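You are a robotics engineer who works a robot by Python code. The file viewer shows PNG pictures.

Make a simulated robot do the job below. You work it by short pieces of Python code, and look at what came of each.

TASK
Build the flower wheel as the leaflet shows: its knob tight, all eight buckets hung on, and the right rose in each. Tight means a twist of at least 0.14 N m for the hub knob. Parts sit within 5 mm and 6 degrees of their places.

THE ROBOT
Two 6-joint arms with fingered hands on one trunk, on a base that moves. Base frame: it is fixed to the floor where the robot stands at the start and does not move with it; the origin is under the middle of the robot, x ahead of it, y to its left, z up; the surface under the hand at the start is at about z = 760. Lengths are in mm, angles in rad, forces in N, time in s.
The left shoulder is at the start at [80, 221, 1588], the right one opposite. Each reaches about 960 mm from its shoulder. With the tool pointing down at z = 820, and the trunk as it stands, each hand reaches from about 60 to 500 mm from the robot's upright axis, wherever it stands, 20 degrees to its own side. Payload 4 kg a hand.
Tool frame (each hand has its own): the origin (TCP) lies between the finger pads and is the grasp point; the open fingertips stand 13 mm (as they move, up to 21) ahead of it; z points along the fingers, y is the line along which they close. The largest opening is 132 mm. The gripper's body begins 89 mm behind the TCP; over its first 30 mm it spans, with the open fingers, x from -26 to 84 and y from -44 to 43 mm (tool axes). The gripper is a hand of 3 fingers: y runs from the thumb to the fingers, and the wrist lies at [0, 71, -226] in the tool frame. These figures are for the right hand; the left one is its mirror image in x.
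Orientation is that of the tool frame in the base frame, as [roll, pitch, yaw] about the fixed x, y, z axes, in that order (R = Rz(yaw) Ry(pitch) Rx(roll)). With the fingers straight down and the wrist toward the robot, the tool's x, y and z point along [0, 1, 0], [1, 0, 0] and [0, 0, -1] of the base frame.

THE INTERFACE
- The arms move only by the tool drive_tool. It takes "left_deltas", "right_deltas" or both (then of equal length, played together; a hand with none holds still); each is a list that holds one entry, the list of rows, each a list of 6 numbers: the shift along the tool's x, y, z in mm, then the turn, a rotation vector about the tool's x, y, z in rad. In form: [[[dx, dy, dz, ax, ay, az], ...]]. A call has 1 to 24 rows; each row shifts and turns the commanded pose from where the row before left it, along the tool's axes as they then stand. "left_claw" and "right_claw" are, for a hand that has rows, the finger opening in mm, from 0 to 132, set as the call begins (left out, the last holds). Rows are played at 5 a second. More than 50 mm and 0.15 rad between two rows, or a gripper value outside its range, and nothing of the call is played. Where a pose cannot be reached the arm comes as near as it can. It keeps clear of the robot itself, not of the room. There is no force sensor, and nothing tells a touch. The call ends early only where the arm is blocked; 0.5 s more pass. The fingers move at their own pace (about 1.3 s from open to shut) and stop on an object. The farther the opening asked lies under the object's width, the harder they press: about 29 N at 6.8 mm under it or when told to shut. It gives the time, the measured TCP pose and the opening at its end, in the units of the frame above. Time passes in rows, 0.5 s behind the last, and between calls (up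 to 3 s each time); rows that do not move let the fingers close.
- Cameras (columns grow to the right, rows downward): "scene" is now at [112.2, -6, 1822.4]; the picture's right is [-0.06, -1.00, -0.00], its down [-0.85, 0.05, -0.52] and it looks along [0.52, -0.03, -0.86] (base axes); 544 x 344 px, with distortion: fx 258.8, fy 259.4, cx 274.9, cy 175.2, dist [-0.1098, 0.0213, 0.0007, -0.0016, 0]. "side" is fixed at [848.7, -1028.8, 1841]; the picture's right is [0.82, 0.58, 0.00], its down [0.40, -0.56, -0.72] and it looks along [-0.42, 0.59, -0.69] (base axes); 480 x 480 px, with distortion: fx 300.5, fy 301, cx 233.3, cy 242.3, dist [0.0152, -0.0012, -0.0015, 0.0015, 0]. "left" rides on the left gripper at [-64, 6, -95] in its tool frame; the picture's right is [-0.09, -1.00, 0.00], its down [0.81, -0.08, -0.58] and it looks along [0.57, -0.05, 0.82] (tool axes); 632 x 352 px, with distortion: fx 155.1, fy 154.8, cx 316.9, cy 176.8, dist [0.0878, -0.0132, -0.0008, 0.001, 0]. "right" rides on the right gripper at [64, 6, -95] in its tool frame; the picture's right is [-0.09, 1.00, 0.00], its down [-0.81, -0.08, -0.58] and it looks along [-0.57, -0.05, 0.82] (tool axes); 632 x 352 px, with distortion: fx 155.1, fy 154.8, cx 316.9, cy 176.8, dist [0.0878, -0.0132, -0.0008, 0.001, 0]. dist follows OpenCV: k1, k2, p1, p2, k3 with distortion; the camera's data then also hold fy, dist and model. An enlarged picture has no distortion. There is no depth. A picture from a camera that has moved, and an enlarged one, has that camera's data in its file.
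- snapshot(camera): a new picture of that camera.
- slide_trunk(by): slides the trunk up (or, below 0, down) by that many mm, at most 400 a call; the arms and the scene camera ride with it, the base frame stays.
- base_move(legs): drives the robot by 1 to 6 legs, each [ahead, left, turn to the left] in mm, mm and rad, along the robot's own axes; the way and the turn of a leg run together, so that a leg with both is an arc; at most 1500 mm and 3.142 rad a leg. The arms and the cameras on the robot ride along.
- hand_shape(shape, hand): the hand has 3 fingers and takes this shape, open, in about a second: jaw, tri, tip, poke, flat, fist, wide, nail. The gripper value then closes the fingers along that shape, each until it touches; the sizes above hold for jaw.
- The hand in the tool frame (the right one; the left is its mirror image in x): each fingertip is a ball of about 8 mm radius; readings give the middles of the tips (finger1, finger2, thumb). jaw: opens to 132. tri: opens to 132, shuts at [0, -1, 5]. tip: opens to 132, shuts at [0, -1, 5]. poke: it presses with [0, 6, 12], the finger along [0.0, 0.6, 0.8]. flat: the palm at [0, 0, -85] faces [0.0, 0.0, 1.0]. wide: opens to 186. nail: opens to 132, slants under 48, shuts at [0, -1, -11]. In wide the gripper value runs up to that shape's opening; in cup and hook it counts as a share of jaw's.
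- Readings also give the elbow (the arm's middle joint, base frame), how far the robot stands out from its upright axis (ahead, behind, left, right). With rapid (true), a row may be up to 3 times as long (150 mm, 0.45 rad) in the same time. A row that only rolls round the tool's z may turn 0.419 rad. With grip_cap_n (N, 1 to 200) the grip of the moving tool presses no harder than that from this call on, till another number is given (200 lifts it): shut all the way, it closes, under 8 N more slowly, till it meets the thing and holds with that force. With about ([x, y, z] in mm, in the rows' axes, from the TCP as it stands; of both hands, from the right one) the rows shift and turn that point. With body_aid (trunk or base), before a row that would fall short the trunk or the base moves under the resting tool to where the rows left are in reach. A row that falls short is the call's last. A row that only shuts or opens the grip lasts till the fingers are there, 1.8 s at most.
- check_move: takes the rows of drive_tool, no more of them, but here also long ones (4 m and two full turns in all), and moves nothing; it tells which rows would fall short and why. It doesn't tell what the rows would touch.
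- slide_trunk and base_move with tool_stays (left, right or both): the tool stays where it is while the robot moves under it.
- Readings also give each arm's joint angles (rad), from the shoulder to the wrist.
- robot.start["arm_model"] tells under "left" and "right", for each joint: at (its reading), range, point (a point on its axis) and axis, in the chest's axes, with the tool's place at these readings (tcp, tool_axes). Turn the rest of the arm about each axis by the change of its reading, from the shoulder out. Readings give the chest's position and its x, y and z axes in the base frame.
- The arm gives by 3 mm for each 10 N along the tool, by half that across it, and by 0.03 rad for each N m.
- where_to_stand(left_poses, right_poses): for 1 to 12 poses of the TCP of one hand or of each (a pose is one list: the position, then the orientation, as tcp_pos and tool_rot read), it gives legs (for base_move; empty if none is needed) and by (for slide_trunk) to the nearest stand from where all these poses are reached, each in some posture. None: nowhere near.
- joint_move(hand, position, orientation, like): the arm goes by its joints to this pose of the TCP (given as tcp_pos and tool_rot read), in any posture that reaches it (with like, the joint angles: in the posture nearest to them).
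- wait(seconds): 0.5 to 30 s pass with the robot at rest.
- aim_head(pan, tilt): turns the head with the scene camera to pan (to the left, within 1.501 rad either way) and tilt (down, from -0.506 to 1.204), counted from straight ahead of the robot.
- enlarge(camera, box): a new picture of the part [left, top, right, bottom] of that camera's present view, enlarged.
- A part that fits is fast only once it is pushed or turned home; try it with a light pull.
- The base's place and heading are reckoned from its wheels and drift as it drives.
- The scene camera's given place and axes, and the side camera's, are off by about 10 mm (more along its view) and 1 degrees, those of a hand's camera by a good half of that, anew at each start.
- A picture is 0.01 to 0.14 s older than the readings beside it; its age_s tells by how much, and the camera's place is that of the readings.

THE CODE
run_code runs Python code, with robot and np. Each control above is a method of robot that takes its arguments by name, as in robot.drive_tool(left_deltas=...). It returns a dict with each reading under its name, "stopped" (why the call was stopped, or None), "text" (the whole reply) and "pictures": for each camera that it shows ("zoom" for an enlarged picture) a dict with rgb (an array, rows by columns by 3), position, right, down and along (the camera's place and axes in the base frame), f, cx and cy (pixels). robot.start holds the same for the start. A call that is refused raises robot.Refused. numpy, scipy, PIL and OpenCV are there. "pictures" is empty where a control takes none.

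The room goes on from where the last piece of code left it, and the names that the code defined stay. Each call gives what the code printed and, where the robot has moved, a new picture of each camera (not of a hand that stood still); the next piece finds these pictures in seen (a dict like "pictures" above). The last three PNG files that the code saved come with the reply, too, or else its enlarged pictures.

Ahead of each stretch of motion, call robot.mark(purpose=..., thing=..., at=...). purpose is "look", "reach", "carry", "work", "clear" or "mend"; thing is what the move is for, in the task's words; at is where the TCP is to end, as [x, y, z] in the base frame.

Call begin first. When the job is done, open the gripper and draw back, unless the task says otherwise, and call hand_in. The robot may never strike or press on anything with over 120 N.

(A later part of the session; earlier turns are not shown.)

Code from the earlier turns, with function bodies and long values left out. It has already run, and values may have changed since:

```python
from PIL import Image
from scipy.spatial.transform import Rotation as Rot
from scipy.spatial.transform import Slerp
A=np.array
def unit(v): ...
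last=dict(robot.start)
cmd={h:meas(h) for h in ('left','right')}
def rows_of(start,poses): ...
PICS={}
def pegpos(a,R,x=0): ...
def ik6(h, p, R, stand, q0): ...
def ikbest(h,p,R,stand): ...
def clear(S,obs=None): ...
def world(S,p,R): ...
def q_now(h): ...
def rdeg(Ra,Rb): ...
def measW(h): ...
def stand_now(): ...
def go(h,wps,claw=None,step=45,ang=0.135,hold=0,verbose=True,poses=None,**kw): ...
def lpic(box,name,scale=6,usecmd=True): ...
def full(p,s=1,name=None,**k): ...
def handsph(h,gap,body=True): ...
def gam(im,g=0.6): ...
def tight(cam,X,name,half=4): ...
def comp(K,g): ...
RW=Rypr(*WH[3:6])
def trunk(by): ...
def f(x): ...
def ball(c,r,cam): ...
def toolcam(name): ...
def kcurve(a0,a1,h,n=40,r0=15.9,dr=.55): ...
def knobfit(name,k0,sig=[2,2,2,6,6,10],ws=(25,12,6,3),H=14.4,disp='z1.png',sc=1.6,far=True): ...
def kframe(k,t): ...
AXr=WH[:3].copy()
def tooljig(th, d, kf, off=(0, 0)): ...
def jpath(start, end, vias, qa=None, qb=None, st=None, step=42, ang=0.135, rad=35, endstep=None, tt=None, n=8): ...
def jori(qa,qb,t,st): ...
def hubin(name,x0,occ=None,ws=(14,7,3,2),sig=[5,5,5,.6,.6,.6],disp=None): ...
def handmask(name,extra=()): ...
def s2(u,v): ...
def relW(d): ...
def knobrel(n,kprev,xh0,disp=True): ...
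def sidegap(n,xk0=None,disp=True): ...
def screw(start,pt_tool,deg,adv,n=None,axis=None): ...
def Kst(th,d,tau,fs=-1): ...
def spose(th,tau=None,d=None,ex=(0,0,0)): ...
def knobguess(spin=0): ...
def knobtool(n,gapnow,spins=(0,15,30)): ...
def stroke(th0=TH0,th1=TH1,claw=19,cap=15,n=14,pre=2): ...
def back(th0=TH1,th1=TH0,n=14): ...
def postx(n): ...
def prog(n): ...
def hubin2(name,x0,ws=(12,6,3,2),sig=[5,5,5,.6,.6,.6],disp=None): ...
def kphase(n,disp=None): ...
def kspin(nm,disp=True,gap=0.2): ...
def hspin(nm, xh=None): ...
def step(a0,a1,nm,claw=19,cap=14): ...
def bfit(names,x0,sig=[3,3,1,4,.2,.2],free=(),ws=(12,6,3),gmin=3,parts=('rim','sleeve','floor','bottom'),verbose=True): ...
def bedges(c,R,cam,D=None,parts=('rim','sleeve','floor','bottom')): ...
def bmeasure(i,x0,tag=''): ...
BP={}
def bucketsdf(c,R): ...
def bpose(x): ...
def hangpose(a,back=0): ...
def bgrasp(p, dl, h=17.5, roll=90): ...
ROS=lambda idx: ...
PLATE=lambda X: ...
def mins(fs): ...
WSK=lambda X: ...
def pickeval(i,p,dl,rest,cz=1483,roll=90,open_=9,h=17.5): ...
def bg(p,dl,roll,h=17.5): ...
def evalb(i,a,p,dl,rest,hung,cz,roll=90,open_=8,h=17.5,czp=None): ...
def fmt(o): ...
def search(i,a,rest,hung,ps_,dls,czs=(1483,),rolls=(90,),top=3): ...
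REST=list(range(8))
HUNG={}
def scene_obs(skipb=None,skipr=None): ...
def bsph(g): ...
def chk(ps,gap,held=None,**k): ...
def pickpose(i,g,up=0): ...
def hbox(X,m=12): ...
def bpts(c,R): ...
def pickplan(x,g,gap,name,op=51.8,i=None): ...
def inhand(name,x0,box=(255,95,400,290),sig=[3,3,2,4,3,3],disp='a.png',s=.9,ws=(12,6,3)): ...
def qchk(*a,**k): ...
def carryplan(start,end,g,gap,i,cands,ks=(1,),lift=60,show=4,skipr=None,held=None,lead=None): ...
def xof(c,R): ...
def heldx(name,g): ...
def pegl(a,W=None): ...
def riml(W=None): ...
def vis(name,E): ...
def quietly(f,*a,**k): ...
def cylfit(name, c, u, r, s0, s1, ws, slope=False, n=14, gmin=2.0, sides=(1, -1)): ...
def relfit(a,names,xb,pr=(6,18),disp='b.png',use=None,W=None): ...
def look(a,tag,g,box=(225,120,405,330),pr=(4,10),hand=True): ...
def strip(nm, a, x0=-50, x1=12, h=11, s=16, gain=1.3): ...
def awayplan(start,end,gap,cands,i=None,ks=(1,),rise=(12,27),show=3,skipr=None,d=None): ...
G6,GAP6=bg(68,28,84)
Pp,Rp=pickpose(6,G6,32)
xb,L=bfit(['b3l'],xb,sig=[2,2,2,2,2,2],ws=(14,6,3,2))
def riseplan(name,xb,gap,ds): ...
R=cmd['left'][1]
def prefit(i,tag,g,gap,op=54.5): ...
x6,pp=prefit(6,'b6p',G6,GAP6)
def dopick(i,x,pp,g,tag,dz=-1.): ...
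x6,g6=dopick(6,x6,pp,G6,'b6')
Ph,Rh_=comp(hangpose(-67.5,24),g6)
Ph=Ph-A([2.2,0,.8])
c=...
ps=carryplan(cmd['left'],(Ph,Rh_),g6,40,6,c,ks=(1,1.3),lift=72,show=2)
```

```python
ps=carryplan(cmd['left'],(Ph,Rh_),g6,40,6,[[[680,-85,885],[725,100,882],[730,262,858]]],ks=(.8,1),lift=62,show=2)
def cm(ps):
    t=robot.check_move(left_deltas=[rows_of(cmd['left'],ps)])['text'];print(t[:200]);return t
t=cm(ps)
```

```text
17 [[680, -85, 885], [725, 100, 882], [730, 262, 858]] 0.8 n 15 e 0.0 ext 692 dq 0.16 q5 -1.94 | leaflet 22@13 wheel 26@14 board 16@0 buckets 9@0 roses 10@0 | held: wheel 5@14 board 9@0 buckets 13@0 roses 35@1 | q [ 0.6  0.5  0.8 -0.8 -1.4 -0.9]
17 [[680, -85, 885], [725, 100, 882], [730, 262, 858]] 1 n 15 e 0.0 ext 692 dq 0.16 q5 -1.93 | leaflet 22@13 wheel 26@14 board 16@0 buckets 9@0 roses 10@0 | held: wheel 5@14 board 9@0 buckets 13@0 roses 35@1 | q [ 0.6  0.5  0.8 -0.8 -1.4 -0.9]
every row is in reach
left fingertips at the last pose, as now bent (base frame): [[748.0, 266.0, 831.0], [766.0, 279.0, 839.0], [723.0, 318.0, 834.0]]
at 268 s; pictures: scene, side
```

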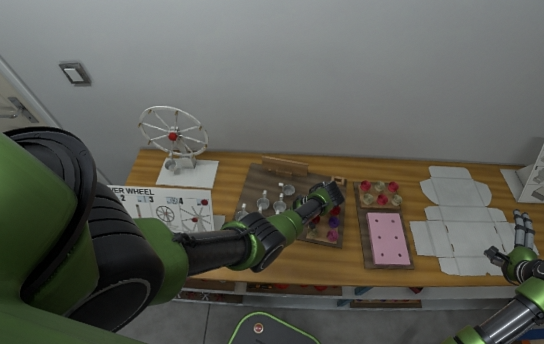

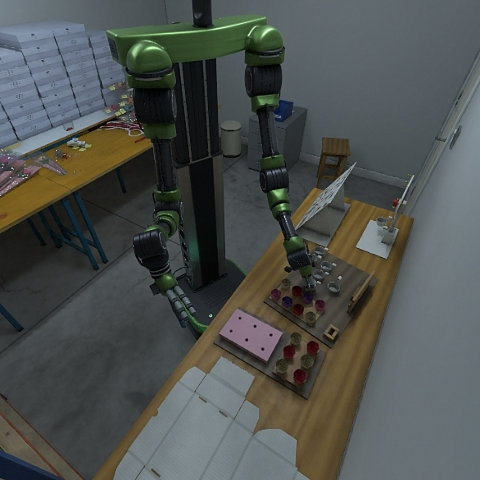

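```python
def look(a,tag,g,hand=True):
    X=AXr+RW@pegpos(a,130,-20);R=cmd['left'][1]@g[1].T;c=measW('left')[0]-R@g[0]
    box=hbox(np.vstack([bpts(c,R),[AXr+RW@pegpos(a,130,0)]]),14)
    lpic(box,tag);handmask(tag);tight('side',X,tag+'d');tight('scene',X,tag+'s')
    x0=heldx(tag,g);xb,L=bfit([tag],x0,sig=[2,2,2,2,2,2],ws=(10,5,2))
    Pt,Rt=toolcam(tag);c,R=bpose(xb);g2=(R.T@(Pt-c),R.T@Rt);print('in hand shift',(g2[0]-g[0]).round(2),rdeg(g2[1],g[1]))
    if hand: gam(full(PICS[tag],1,gain=1.5,lines=vis(tag,[e for _,e in L]+pegl(a)+riml())),.8).save('a.png')
    return xb,g2
robot.mark(purpose='carry',thing='bucket',at=[float(v) for v in Ph])
go('left',None,poses=ps);REST.remove(6)
xb,g6=look(-67.5,'b6h',g6);d=relfit(-67.5,['b6h','b6hd','b6hs'],xb);strip('b6hd',-67.5).save('c.png')
```

```text
left cmd [738.12 290.49 838.17] err [ 2.67 -0.18  0.03] rot err [-0.1   0.   -0.21] gap 40.1 t 271.8 chest z 1483.8
[741.56 290.42 816.18   1.6   -1.54   0.28] med 0.46 inl 97 / 146 sd [0.05 0.04 0.04 0.12 0.05 0.06]
in hand shift [-0.2  -0.06 -0.24] [-0.39  1.54 -0.1 ]
b6h n [0.59 0.81] peg 0.07 (dr 0.62 13/28) sleeve 0.11 (dr -0.15 24/28) -> rel along n 0.47
b6hd n [0.59 0.81] peg -0.86 (dr -0.13 28/28) sleeve -1.81 (dr -0.06 9/28) -> rel along n -0.52
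b6hs n [0.91 0.42] peg 0.89 (dr 0.07 6/28) sleeve -0.45 (dr -0.00 6/28) -> rel along n -1.34
model [-27.63  -0.36   0.8 ] corr [-1.51  0.78] res [-1.3  0.6 -1.5  1.9  0.8] => sleeve-peg [-27.63  -1.88   1.57] tilt [ 0.37 -1.51 -0.05]
at 272 s; pictures: scene, left, side, a.png, b.png, c.png
```

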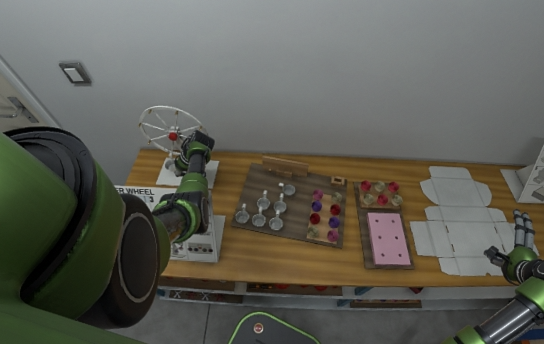

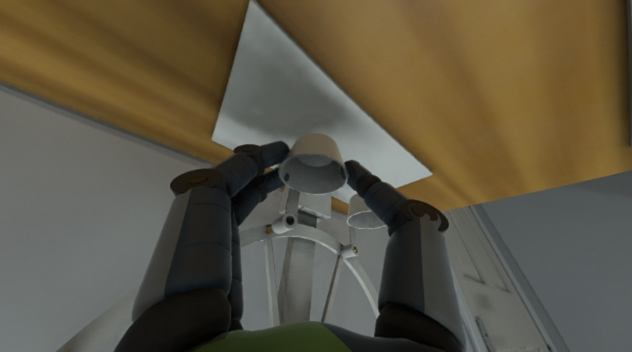

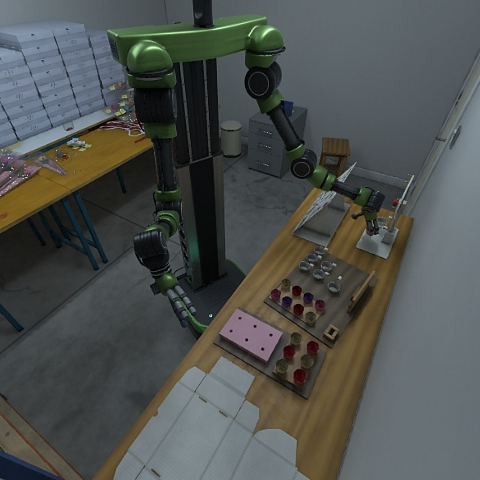

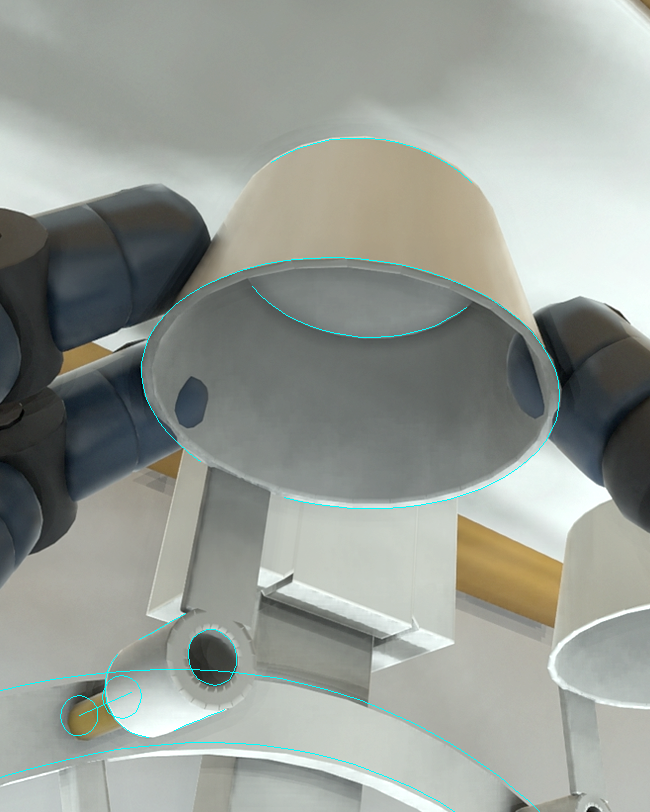

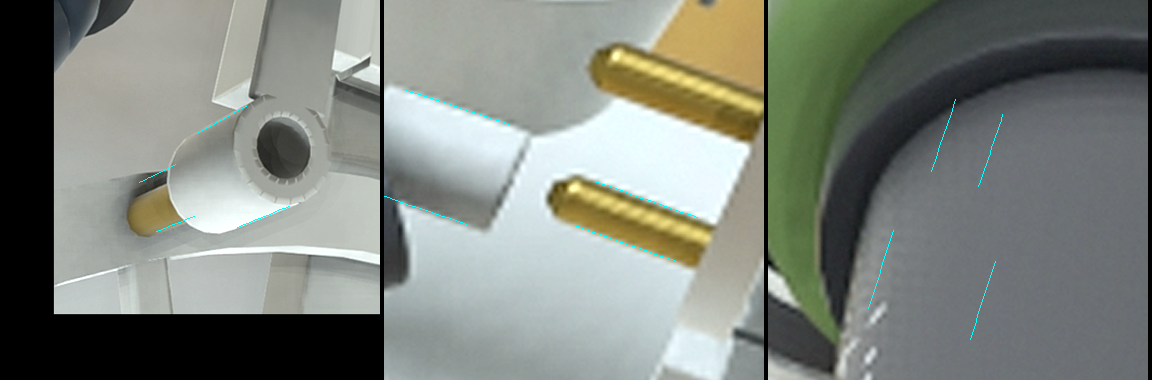

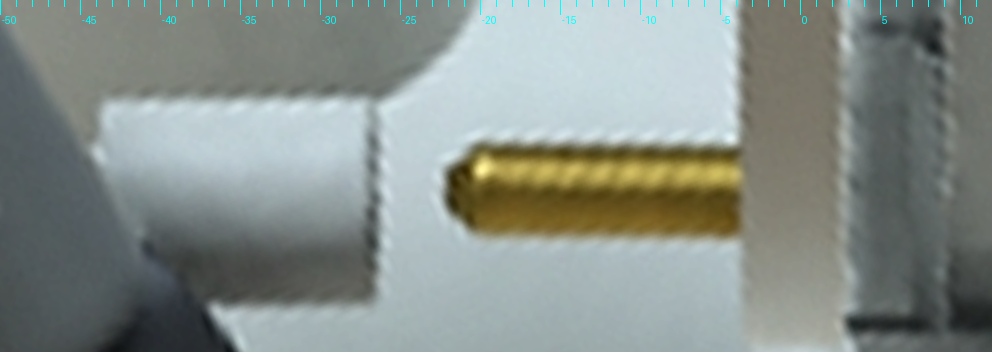

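```python
def push(cy,cz,L):
    ps=[relW([t,cy,cz]) for t in (2,6,12,18.5,L)]
    robot.mark(purpose='work',thing='bucket',at=[float(v) for v in ps[-1][0]])
    go('left',None,poses=ps)
push(.5,0,25.3)
xb,g6b=look(-67.5,'b6j',g6);strip('b6jd',-67.5).save('c.png')
```

```text
left cmd [763.39 291.72 838.18] err [ 3.9  -0.55  0.42] rot err [-0.1   0.   -0.21] gap 40.2 t 273.5 chest z 1483.8
[767.92 291.48 816.14   1.53  -2.74   0.8 ] med 0.46 inl 97 / 146 sd [0.05 0.05 0.03 0.12 0.05 0.06]
in hand shift [ 0.14  0.06 -0.11] [-0.56  1.19  0.1 ]
at 274 s; pictures: scene, left, side, a.png, c.png
```

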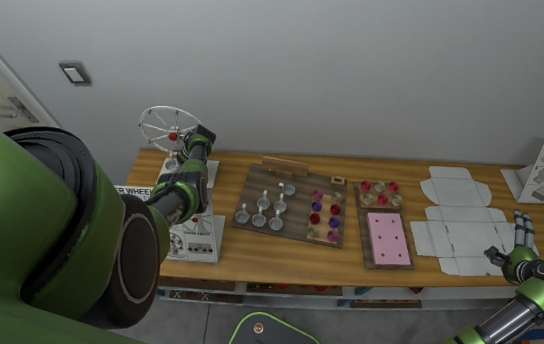

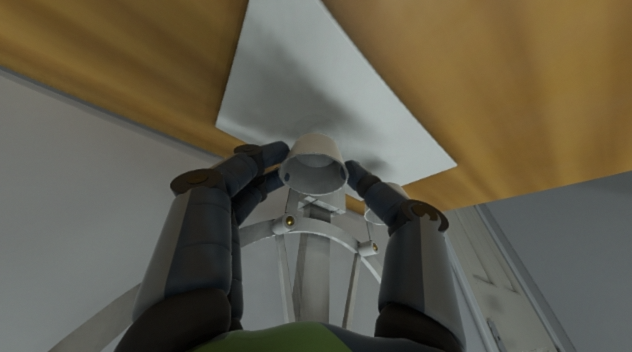

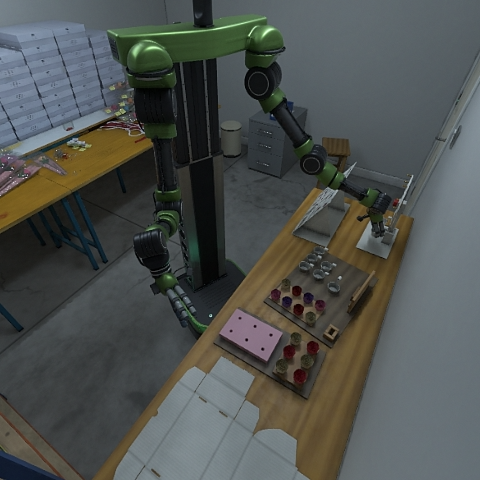

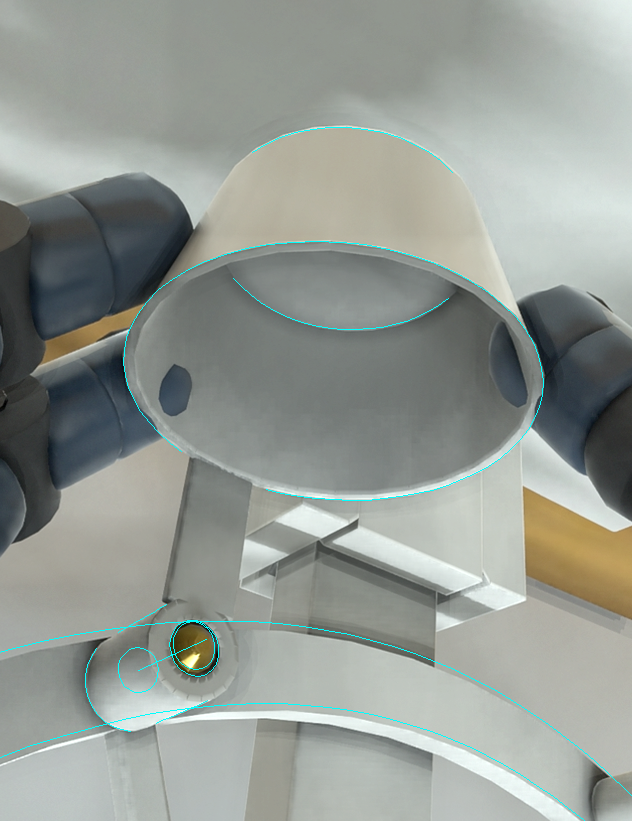

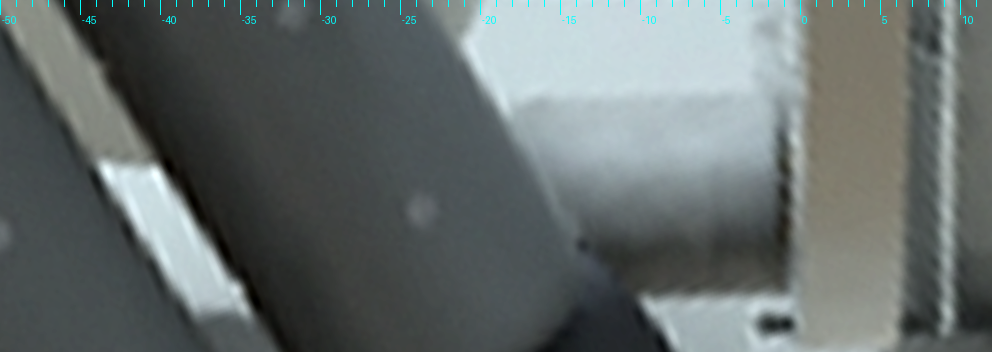

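```python
robot.mark(purpose='clear',thing='bucket',at=[float(v) for v in cmd['left'][0]])
go('left',None,poses=[cmd['left']],claw=54)
xb,_=look(-67.5,'b6l',g6b);xb,L=bfit(['b6l'],xb,sig=[2,2,2,2,2,2],ws=(14,6,3,2));print(hangpose(-67.5)[0]);strip('b6ld',-67.5).save('c.png')
def dirs(R):
    f=unit(A([R[0,2],R[1,2],0]));return [unit(A([0,0,1.])-k*f) for k in(.2,.4,.6,.9)]
riseplan('b6l',xb,54,dirs(cmd['left'][1]));HUNG[-67.5]=bpose(xb)
r=search(5,-22.5,REST,list(HUNG),(58,64,70,76),(0,10,20,30),rolls=(84,90),top=4)
```

```text
left cmd [763.39 291.72 838.18] err [ 3.4  -0.55  0.92] rot err [-0.15 -0.03 -0.23] gap 53.3 t 275.5 chest z 1483.8
[766.73 290.74 816.89   0.87  -2.15  -0.06] med 0.66 inl 40 / 146 sd [0.09 0.07 0.07 0.12 0.07 0.07]
in hand shift [0.83 0.54 0.31] [ 0.9  -0.62  0.62]
[769.02 291.61 813.76   2.41  -5.83   0.94] med 0.4 inl 115 / 146 sd [0.05 0.04 0.03 0.09 0.05 0.05]
[764.71 291.15 816.5 ]
[-0.17 -0.1   0.98] [(3, 6, 37), (2, 6, 38), (2, 5, 39), (4, 5, 40), (6, 5, 42), (10, 5, 44), (10, 6, 47), (12, 8, 53)] min own 1.5
[-0.32 -0.19  0.93] [(3, 6, 37), (2, 6, 38), (2, 7, 40), (4, 8, 42), (7, 8, 44), (10, 9, 47), (12, 11, 50), (15, 14, 56)] min own 1.6
[-0.45 -0.26  0.86] [(3, 6, 37), (2, 7, 39), (2, 9, 41), (4, 10, 43), (7, 11, 46), (10, 13, 49), (14, 15, 52), (19, 18, 57)] min own 1.8
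[-0.58 -0.33  0.74] [(3, 6, 37), (2, 8, 39), (2, 10, 42), (3, 12, 45), (6, 15, 48), (9, 17, 51), (13, 19, 54), (21, 23, 57)] min own 1.4
B5->-22.5 s 1.14 (76, 30, 84, 1483) oth 8 ros 51 strap 5 lf 69 lfb 56 lf0 178 wh 10 hung 54 ext0 684 ext 672 q0 [-0.2  0.4  0.9 -0.5 -1.8 -0.4] q [ 0.5  0.6  1.  -0.7 -1.7 -1. ]
B5->-22.5 s 1.09 (70, 30, 84, 1483) oth 8 ros 43 strap 4 lf 58 lfb 49 lf0 185 wh 18 hung 53 ext0 679 ext 659 q0 [-0.2  0.4  0.9 -0.6 -1.7 -0.3] q [ 0.5  0.5  1.1 -0.7 -1.6 -0.9]
B5->-22.5 s 1.06 (58, 30, 90, 1483) oth 5 ros 43 strap 7 lf 41 lfb 43 lf0 194 wh 21 hung 50 ext0 680 ext 637 q0 [-0.3  0.3  0.9 -0.7 -1.7 -0.2] q [ 0.4  0.4  1.2 -0.9 -1.5 -0.8]
B5->-22.5 s 1.05 (64, 30, 84, 1483) oth 8 ros 40 strap 4 lf 49 lfb 46 lf0 192 wh 17 hung 53 ext0 677 ext 647 q0 [-0.2  0.3  0.9 -0.6 -1.7 -0.2] q [ 0.4  0.4  1.1 -0.8 -1.6 -0.8]
at 276 s; pictures: scene, left, side, a.png, c.png
```

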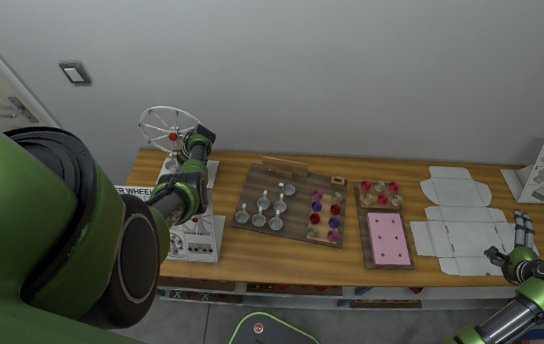

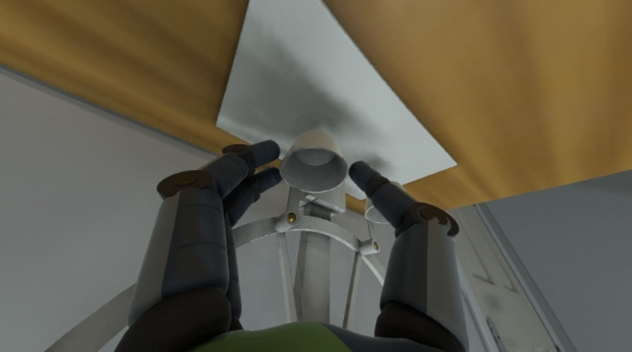

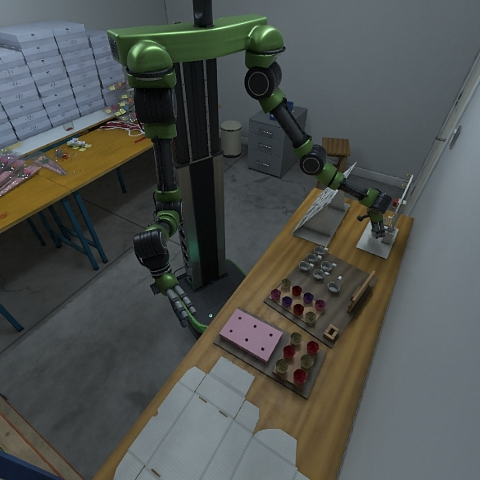

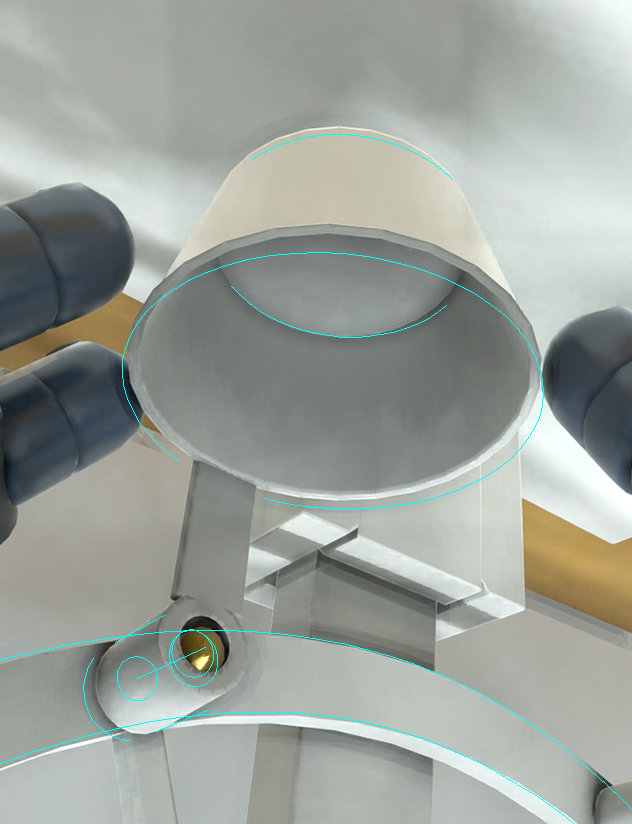

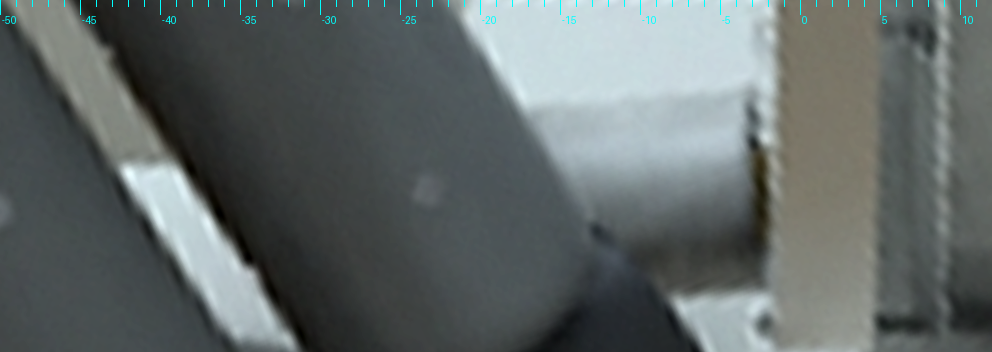

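```python
G5,GAP5=bg(70,30,84);Pp,Rp=pickpose(5,G5,32);Pp=Pp+[-.5,0,0]
c=[[o,[x1,100,z1],[670,-40,895]] for o in([-18,-25,10],[-28,-20,8]) for x1,z1 in((720,890),(735,895))]
ps=awayplan(cmd['left'],(Pp,Rp),54,c,i=5,ks=(1,1.4),d=dirs(cmd['left'][1])[2],rise=(12,30),show=1)
robot.mark(purpose='reach',thing='bucket',at=[float(v) for v in Pp])
go('left',None,poses=ps)
x5,pp=prefit(5,'b5p',G5,GAP5)
tight('side',AXr+RW@pegpos(-67.5,130,-20),'h2');tight('side',AXr+RW@pegpos(-112.5,130,-20),'h1');Image.fromarray(np.vstack([A(strip('h2',-67.5)),A(strip('h1',-112.5))])).save('b.png')
```

```text
20 [[-18, -25, 10], [735, 100, 895], [670, -40, 895]] 1 n 12 e 0.0 ext 694 dq 0.18 q5 -1.94 | leaflet 33@2 wheel 9@0 board 38@11 buckets 14@11 hung 2@0 | held:  | q [-0.2  0.3  1.1 -0.6 -1.8 -0.4]
left cmd [635.5  -92.86 821.33] err [4.33 2.89 0.67] rot err [ 0.15 -0.11  0.32] gap 53.4 t 279.0 chest z 1483.5
[641.5  -90.04 768.73  -6.09  -0.19   0.01] med 0.28 inl 115 / 146 sd [0.05 0.03 0.04 0.1  0.06 0.07]
shift [-1.3  1.1  1.3 -0.2 -0.2  0. ]
own/oth/ros [(24, 6.4, 14.6, 59.3), (18, 3.0, 10.8, 60.0), (12, 2.3, 8.3, 54.7), (6, 2.7, 7.6, 48.8), (0, 4.1, 7.2, 44.2)]
at 279 s; pictures: scene, left, side, a.png, b.png
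```

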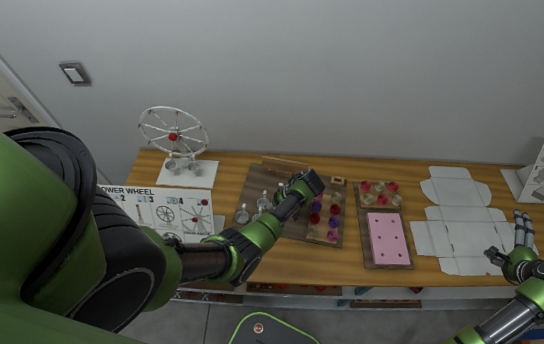

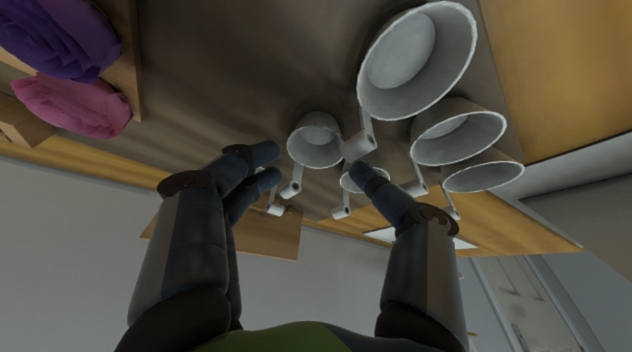

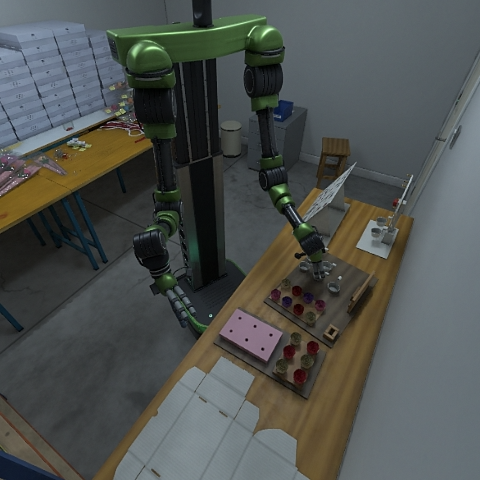

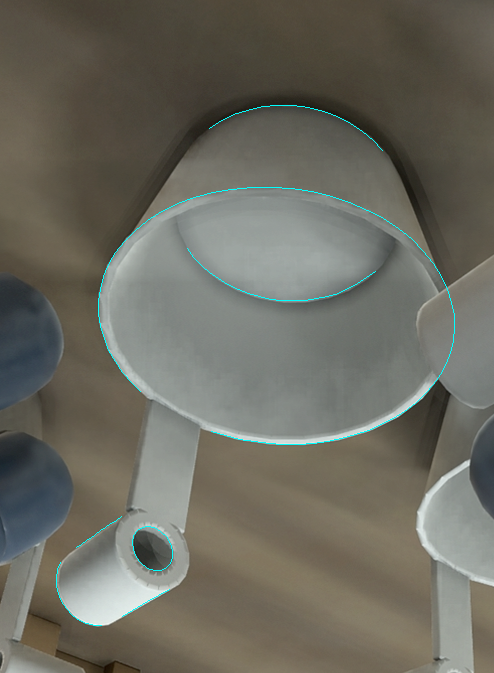

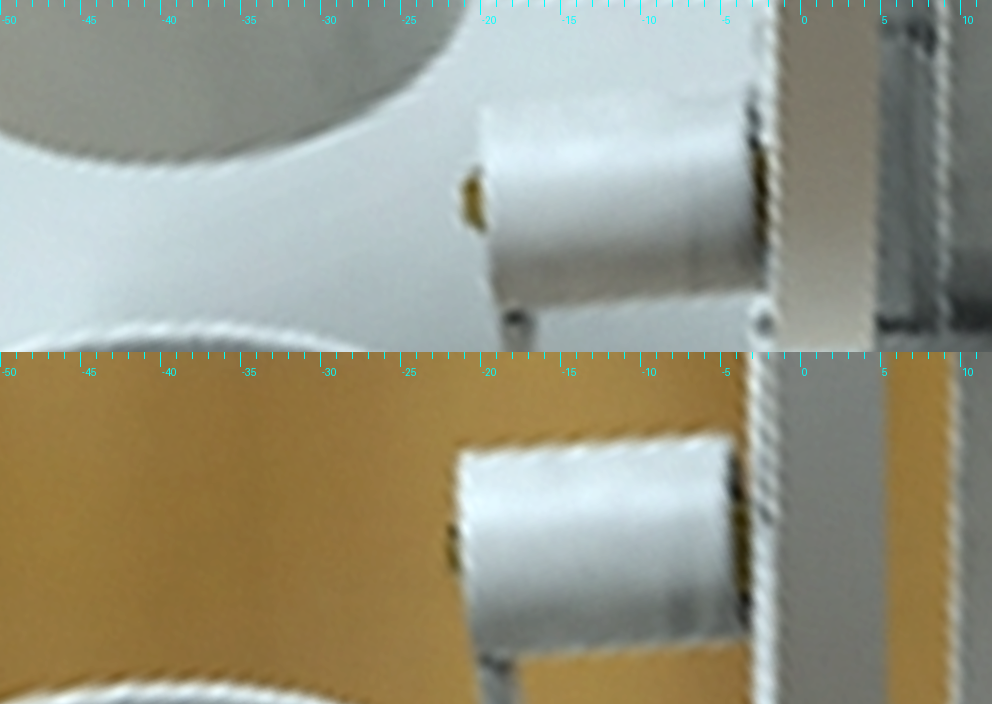

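```python
pp=[(p+[.5,1.,0],R) for p,R in pp]
x5,g5=dopick(5,x5,pp,G5,'b5')
Ph,Rh_=comp(hangpose(-22.5,24),g5);Ph=Ph-A([2.6,0,.5]);print(Ph)
c=[[[690,-20,895],[x1,120,z1]] for x1,z1 in((725,905),(735,910),(730,920))]
ps=carryplan(cmd['left'],(Ph,Rh_),g5,40,5,c,ks=(.8,1),lift=66,show=2)
```

```text
left cmd [639.52 -89.23 789.57] err [5.52 1.93 1.63] rot err [ 0.24 -0.05 -0.1 ] gap 53.4 t 280.3 chest z 1483.5
[641.35 -91.1  768.61  -6.    -0.27   0.12] med 0.42 inl 99 / 146 sd [0.06 0.04 0.03 0.08 0.05 0.05]
tool-ideal [ 1.5  1.7 -0.2] [ 0.06  0.26 -0.13]
left cmd [639.52 -89.23 789.57] err [5.42 2.03 1.63] rot err [ 0.24 -0.05 -0.1 ] gap 39.4 t 281.6 chest z 1483.5
[641.2  -89.8  769.15  -6.83  -0.34   0.58] med 0.42 inl 90 / 146 sd [0.06 0.04 0.03 0.11 0.05 0.06]
grasp-ideal [ 1.7  0.6 -0.8] [-0.41  0.34  0.69] [[-11.8, 28.5, 5.2], [12.0, 26.7, 5.7], [-0.3, -28.0, 3.5]]
[742.35 222.31 908.  ]
20 [[690, -20, 895], [725, 120, 905]] 0.8 n 12 e 0.0 ext 673 dq 0.14 q5 -1.94 | wheel 21@11 board 14@0 buckets 9@0 | held: wheel 5@11 board 8@0 buckets 4@1 | q [ 0.5  0.4  1.2 -0.7 -1.7 -0.9]
20 [[690, -20, 895], [725, 120, 905]] 1 n 12 e 0.0 ext 673 dq 0.14 q5 -1.94 | wheel 21@11 board 14@0 buckets 9@0 | held: wheel 5@11 board 8@0 buckets 4@1 | q [ 0.5  0.4  1.2 -0.7 -1.7 -0.9]
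at 282 s; pictures: scene, left, side, b.png, a.png
```

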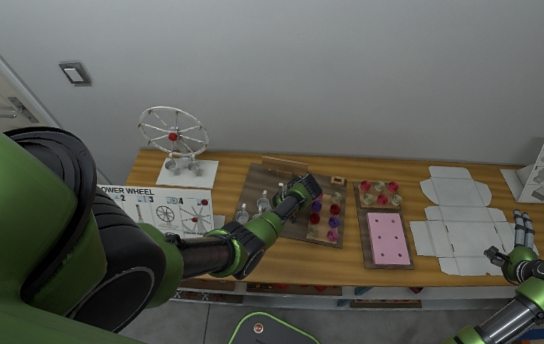

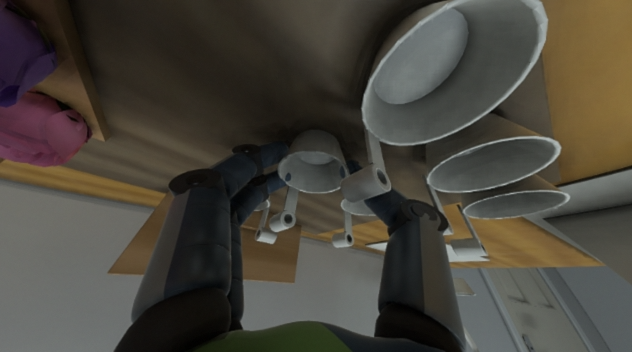

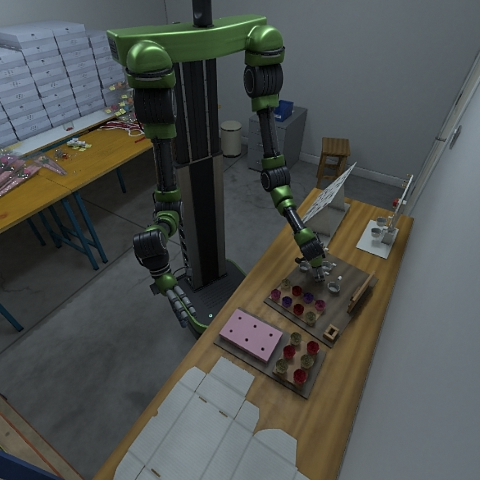

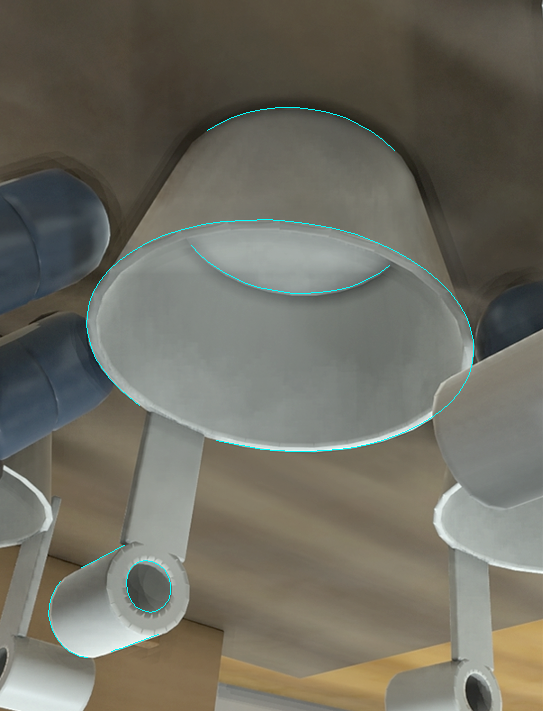

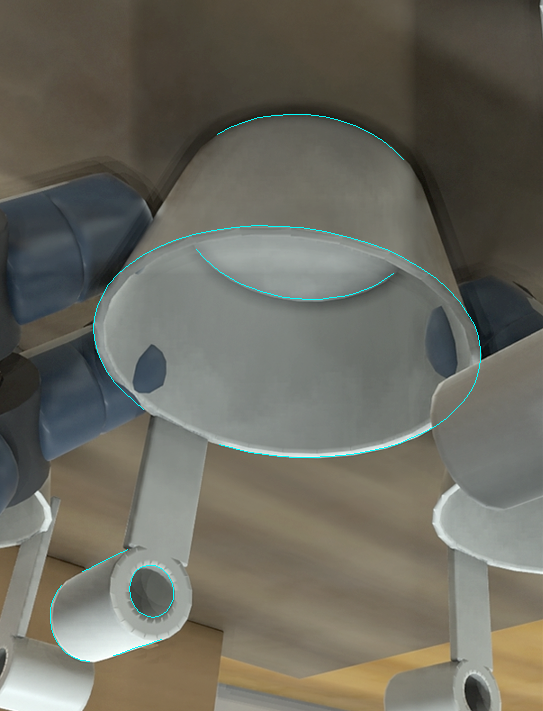

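```python
def carryplan(start,end,g,gap,i,cands,ks=(1,),lift=60,show=2,skipr=None,held=None,drift=(0,0),step=44):
    qh=ikbest('left',*end,stand_now())[0];res=[];held=bsph(g) if held is None else held;D=lambda z:start[0]+[drift[0]*z/30,drift[1]*z/30,z]
    qa=ik6('left',D(lift),start[1],stand_now(),q_now('left'))[0]
    for v in cands:
        for k in ks:
            ps=[(D(8),start[1]),(D(30),start[1])]+jpath((D(30),start[1]),end,[D(lift)]+[A(u,float) for u in v],qa=qa,qb=qh,step=step,ang=.14,tt=lambda t:np.clip((t-.04)/.92,0,1)**k)
            ps=ps[:-1]+[(ps[-1][0]*.75+ps[-2][0]*.25,Slerp([0,1],Rot.from_matrix([ps[-2][1],ps[-1][1]]))(.75).as_matrix()),ps[-1]]
            w,m,mh=qchk(ps[2:-2],gap,held=held,skipb=i,skipr=skipr)
            s=min([vv[0]/(1.5 if kk=='leaflet' else 1) for kk,vv in m.items()]+[vv[0] for vv in mh.values()])-100*(w>.5)-.1*len(ps)
            res.append((s,v,k,ps))
    res.sort(key=lambda t:-t[0])
    for s,v,k,ps in res[:show]: print('%.0f'%s,A(v).round().tolist(),k,end=' ');chk(ps,gap,held=held,skipb=i,skipr=skipr)
    return res[0][3]
ps=carryplan(cmd['left'],(Ph,Rh_),g5,40,5,[[[690,-20,895],[728,130,906]]],lift=66,drift=(5,0))
robot.mark(purpose='carry',thing='bucket',at=[float(v) for v in Ph])
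go('left',None,poses=ps);REST.remove(5)
xb,g5=look(-22.5,'b5h',g5);d=relfit(-22.5,['b5h','b5hd','b5hs'],xb);strip('b5hd',-22.5).save('c.png')
```

```text
26 [[690, -20, 895], [728, 130, 906]] 1 n 12 e 0.0 ext 674 dq 0.13 q5 -1.93 | wheel 21@11 board 14@0 buckets 9@0 | held: wheel 5@11 board 8@0 buckets 9@1 | q [ 0.5  0.4  1.2 -0.7 -1.7 -0.9]
left cmd [742.35 222.31 908.  ] err [4.4  1.57 2.1 ] rot err [-0.22  0.34 -0.1 ] gap 38.9 t 284.5 chest z 1483.1
[744.24 221.6  887.96   1.93   0.17  -0.06] med 0.48 inl 93 / 146 sd [0.06 0.05 0.04 0.13 0.05 0.06]
in hand shift [-0.29 -0.28  0.03] [-0.16  0.15 -0.3 ]
b5h n [0.61 0.79] peg -0.94 (dr 0.01 25/28) sleeve 0.05 (dr -0.13 27/28) -> rel along n 2.73
b5hd n [0.58 0.81] peg -1.30 (dr -0.03 28/28) sleeve -0.24 (dr -0.10 18/28) -> rel along n 2.77
b5hs n [0.92 0.38] peg 0.53 (dr -0.51 11/28) sleeve 0.21 (dr 0.00 4/28) -> rel along n 1.55
model [-25.29   1.63   0.93] corr [-0.76  1.75] res [-0.6  1.5 -0.4 -0.2  0.8] => sleeve-peg [-25.29   0.87   2.68] tilt [-0.02  0.19  0.27]
at 285 s; pictures: scene, left, side, a.png, b.png, c.png
```

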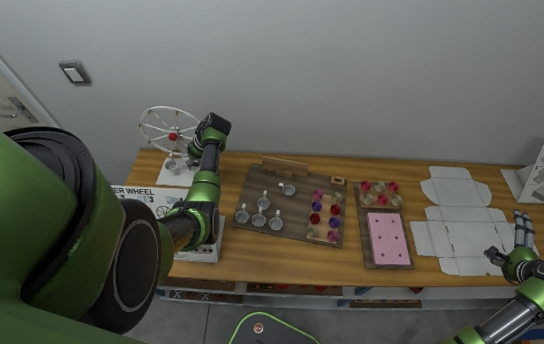

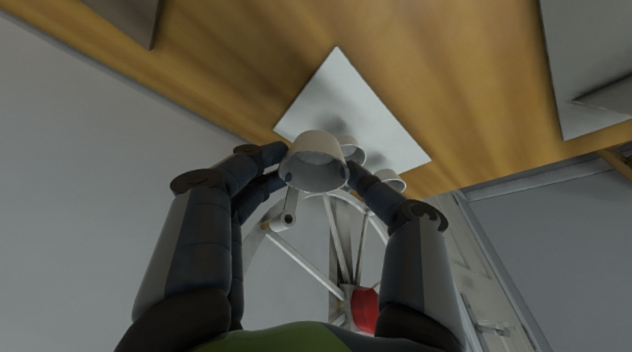

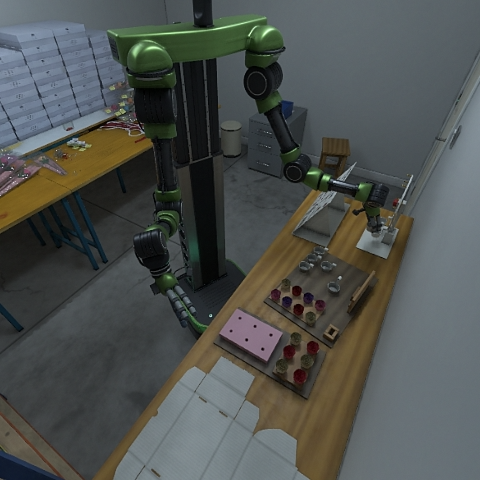

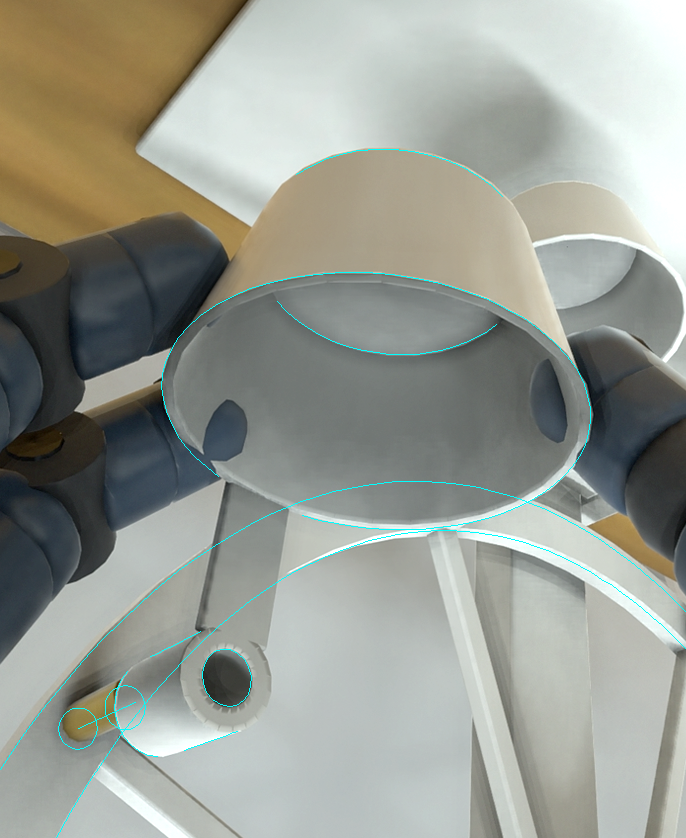

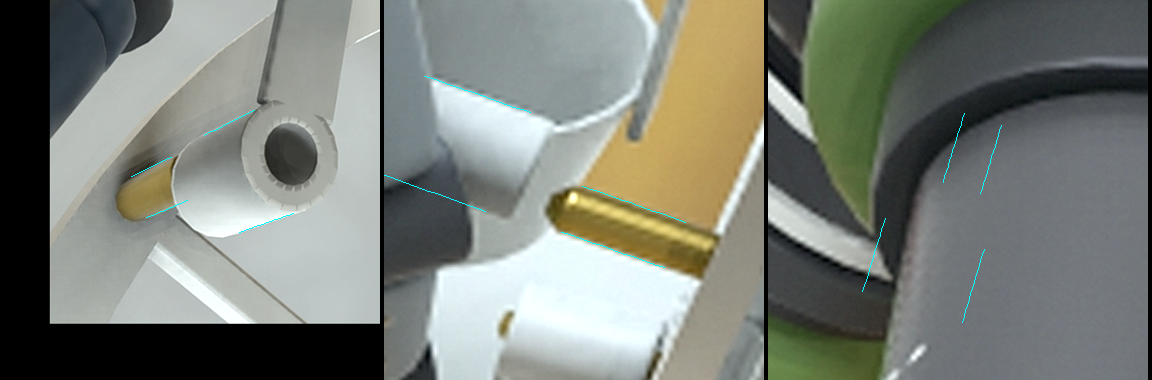

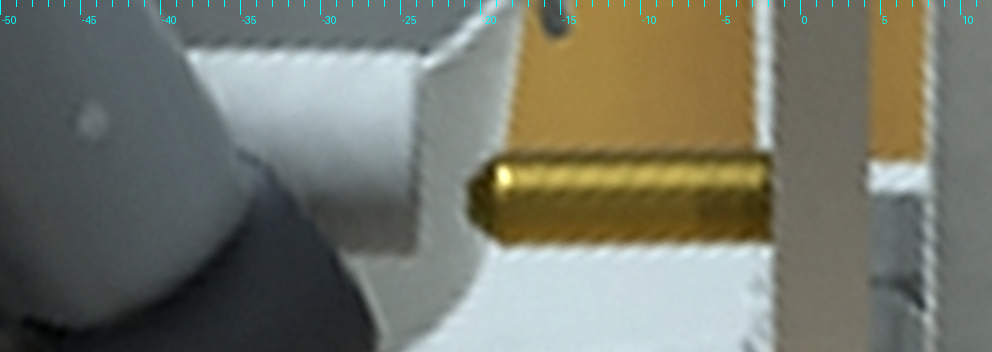

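```python
def push(cy,cz,L,first=2):
    ps=[relW([t,cy,cz]) for t in (first,first+4,first+10,(first+10+L)/2,L)]
    robot.mark(purpose='work',thing='bucket',at=[float(v) for v in ps[-1][0]])
    go('left',None,poses=ps)
push(-2.4,-2.1,23.4,first=.8)
xb,g5b=look(-22.5,'b5j',g5);strip('b5jd',-22.5).save('c.png')
```

```text
left cmd [765.81 220.59 905.91] err [ 3.92 -0.13  0.19] rot err [-0.24  0.1   0.13] gap 38.9 t 286.6 chest z 1483.1
[766.91 218.5  884.96   2.31  -0.52  -0.63] med 0.51 inl 91 / 146 sd [0.06 0.07 0.04 0.11 0.05 0.07]
in hand shift [ 0.12 -0.1  -0.19] [ 0.54  0.47 -0.19]
at 287 s; pictures: scene, left, side, a.png, c.png
```

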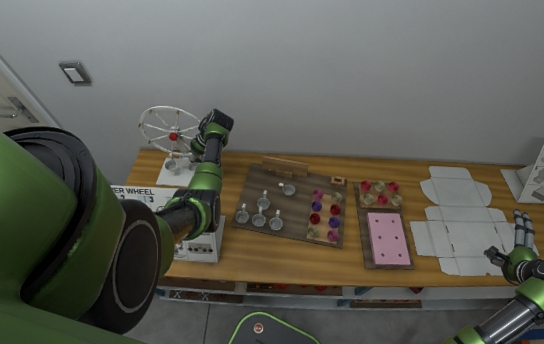

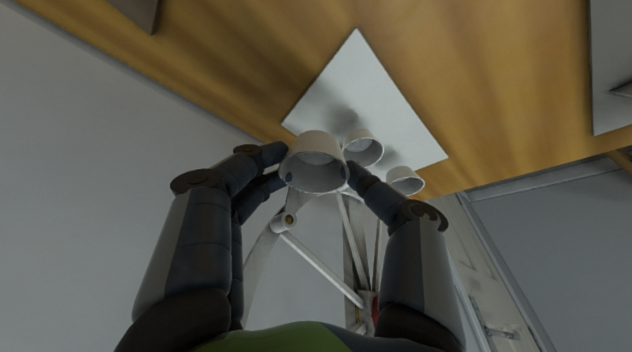

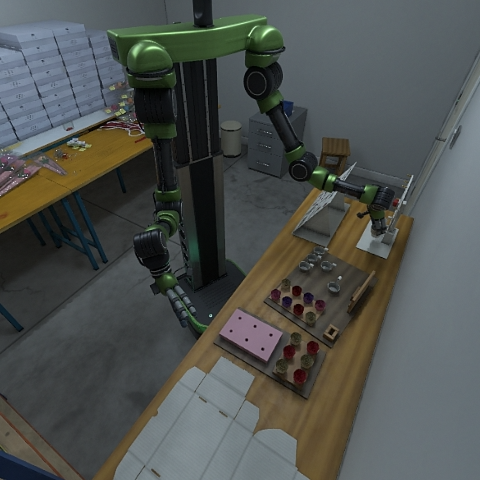

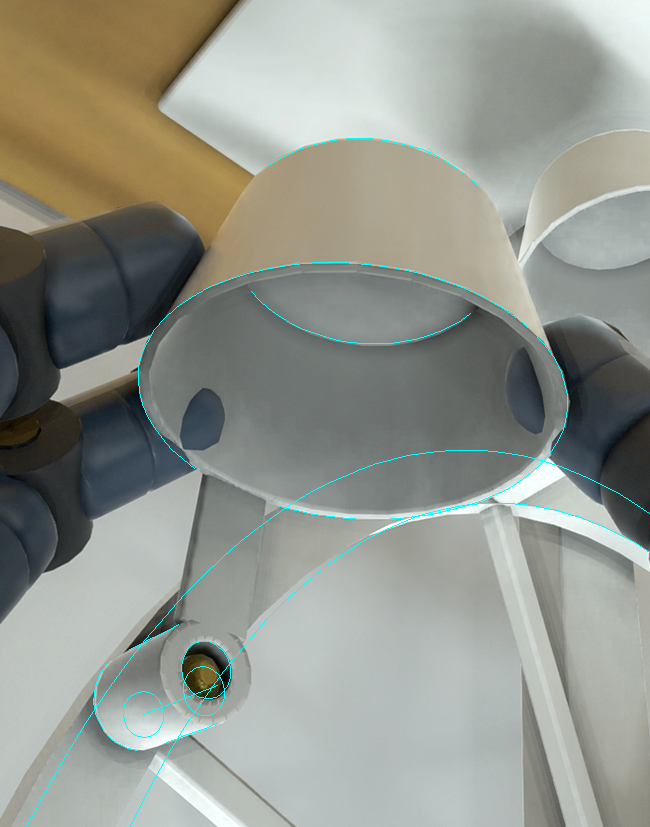

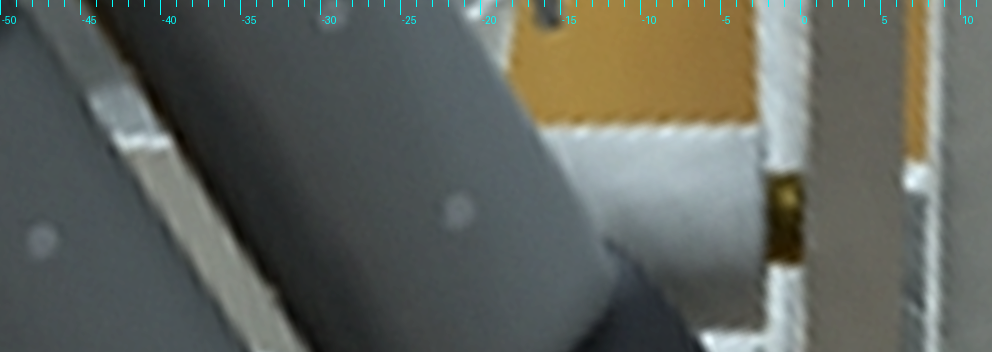

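```python
ps=[relW([1.2,.8,1.]),relW([3,.8,1.])]
robot.mark(purpose='work',thing='bucket',at=[float(v) for v in ps[-1][0]])
go('left',None,poses=ps)
xb,g5b=look(-22.5,'b5k',g5b);strip('b5kd',-22.5).save('c.png')
```

```text
left cmd [768.78 221.47 906.91] err [ 3.64 -1.03  2.39] rot err [-0.24  0.1   0.13] gap 38.9 t 287.4 chest z 1483.1
[769.88 218.68 886.73   2.31  -0.26  -0.48] med 0.56 inl 92 / 146 sd [0.06 0.05 0.04 0.12 0.05 0.06]
in hand shift [0.02 0.06 0.04] [-0.13 -0.2  -0.07]
at 287 s; pictures: scene, side, a.png, c.png
```

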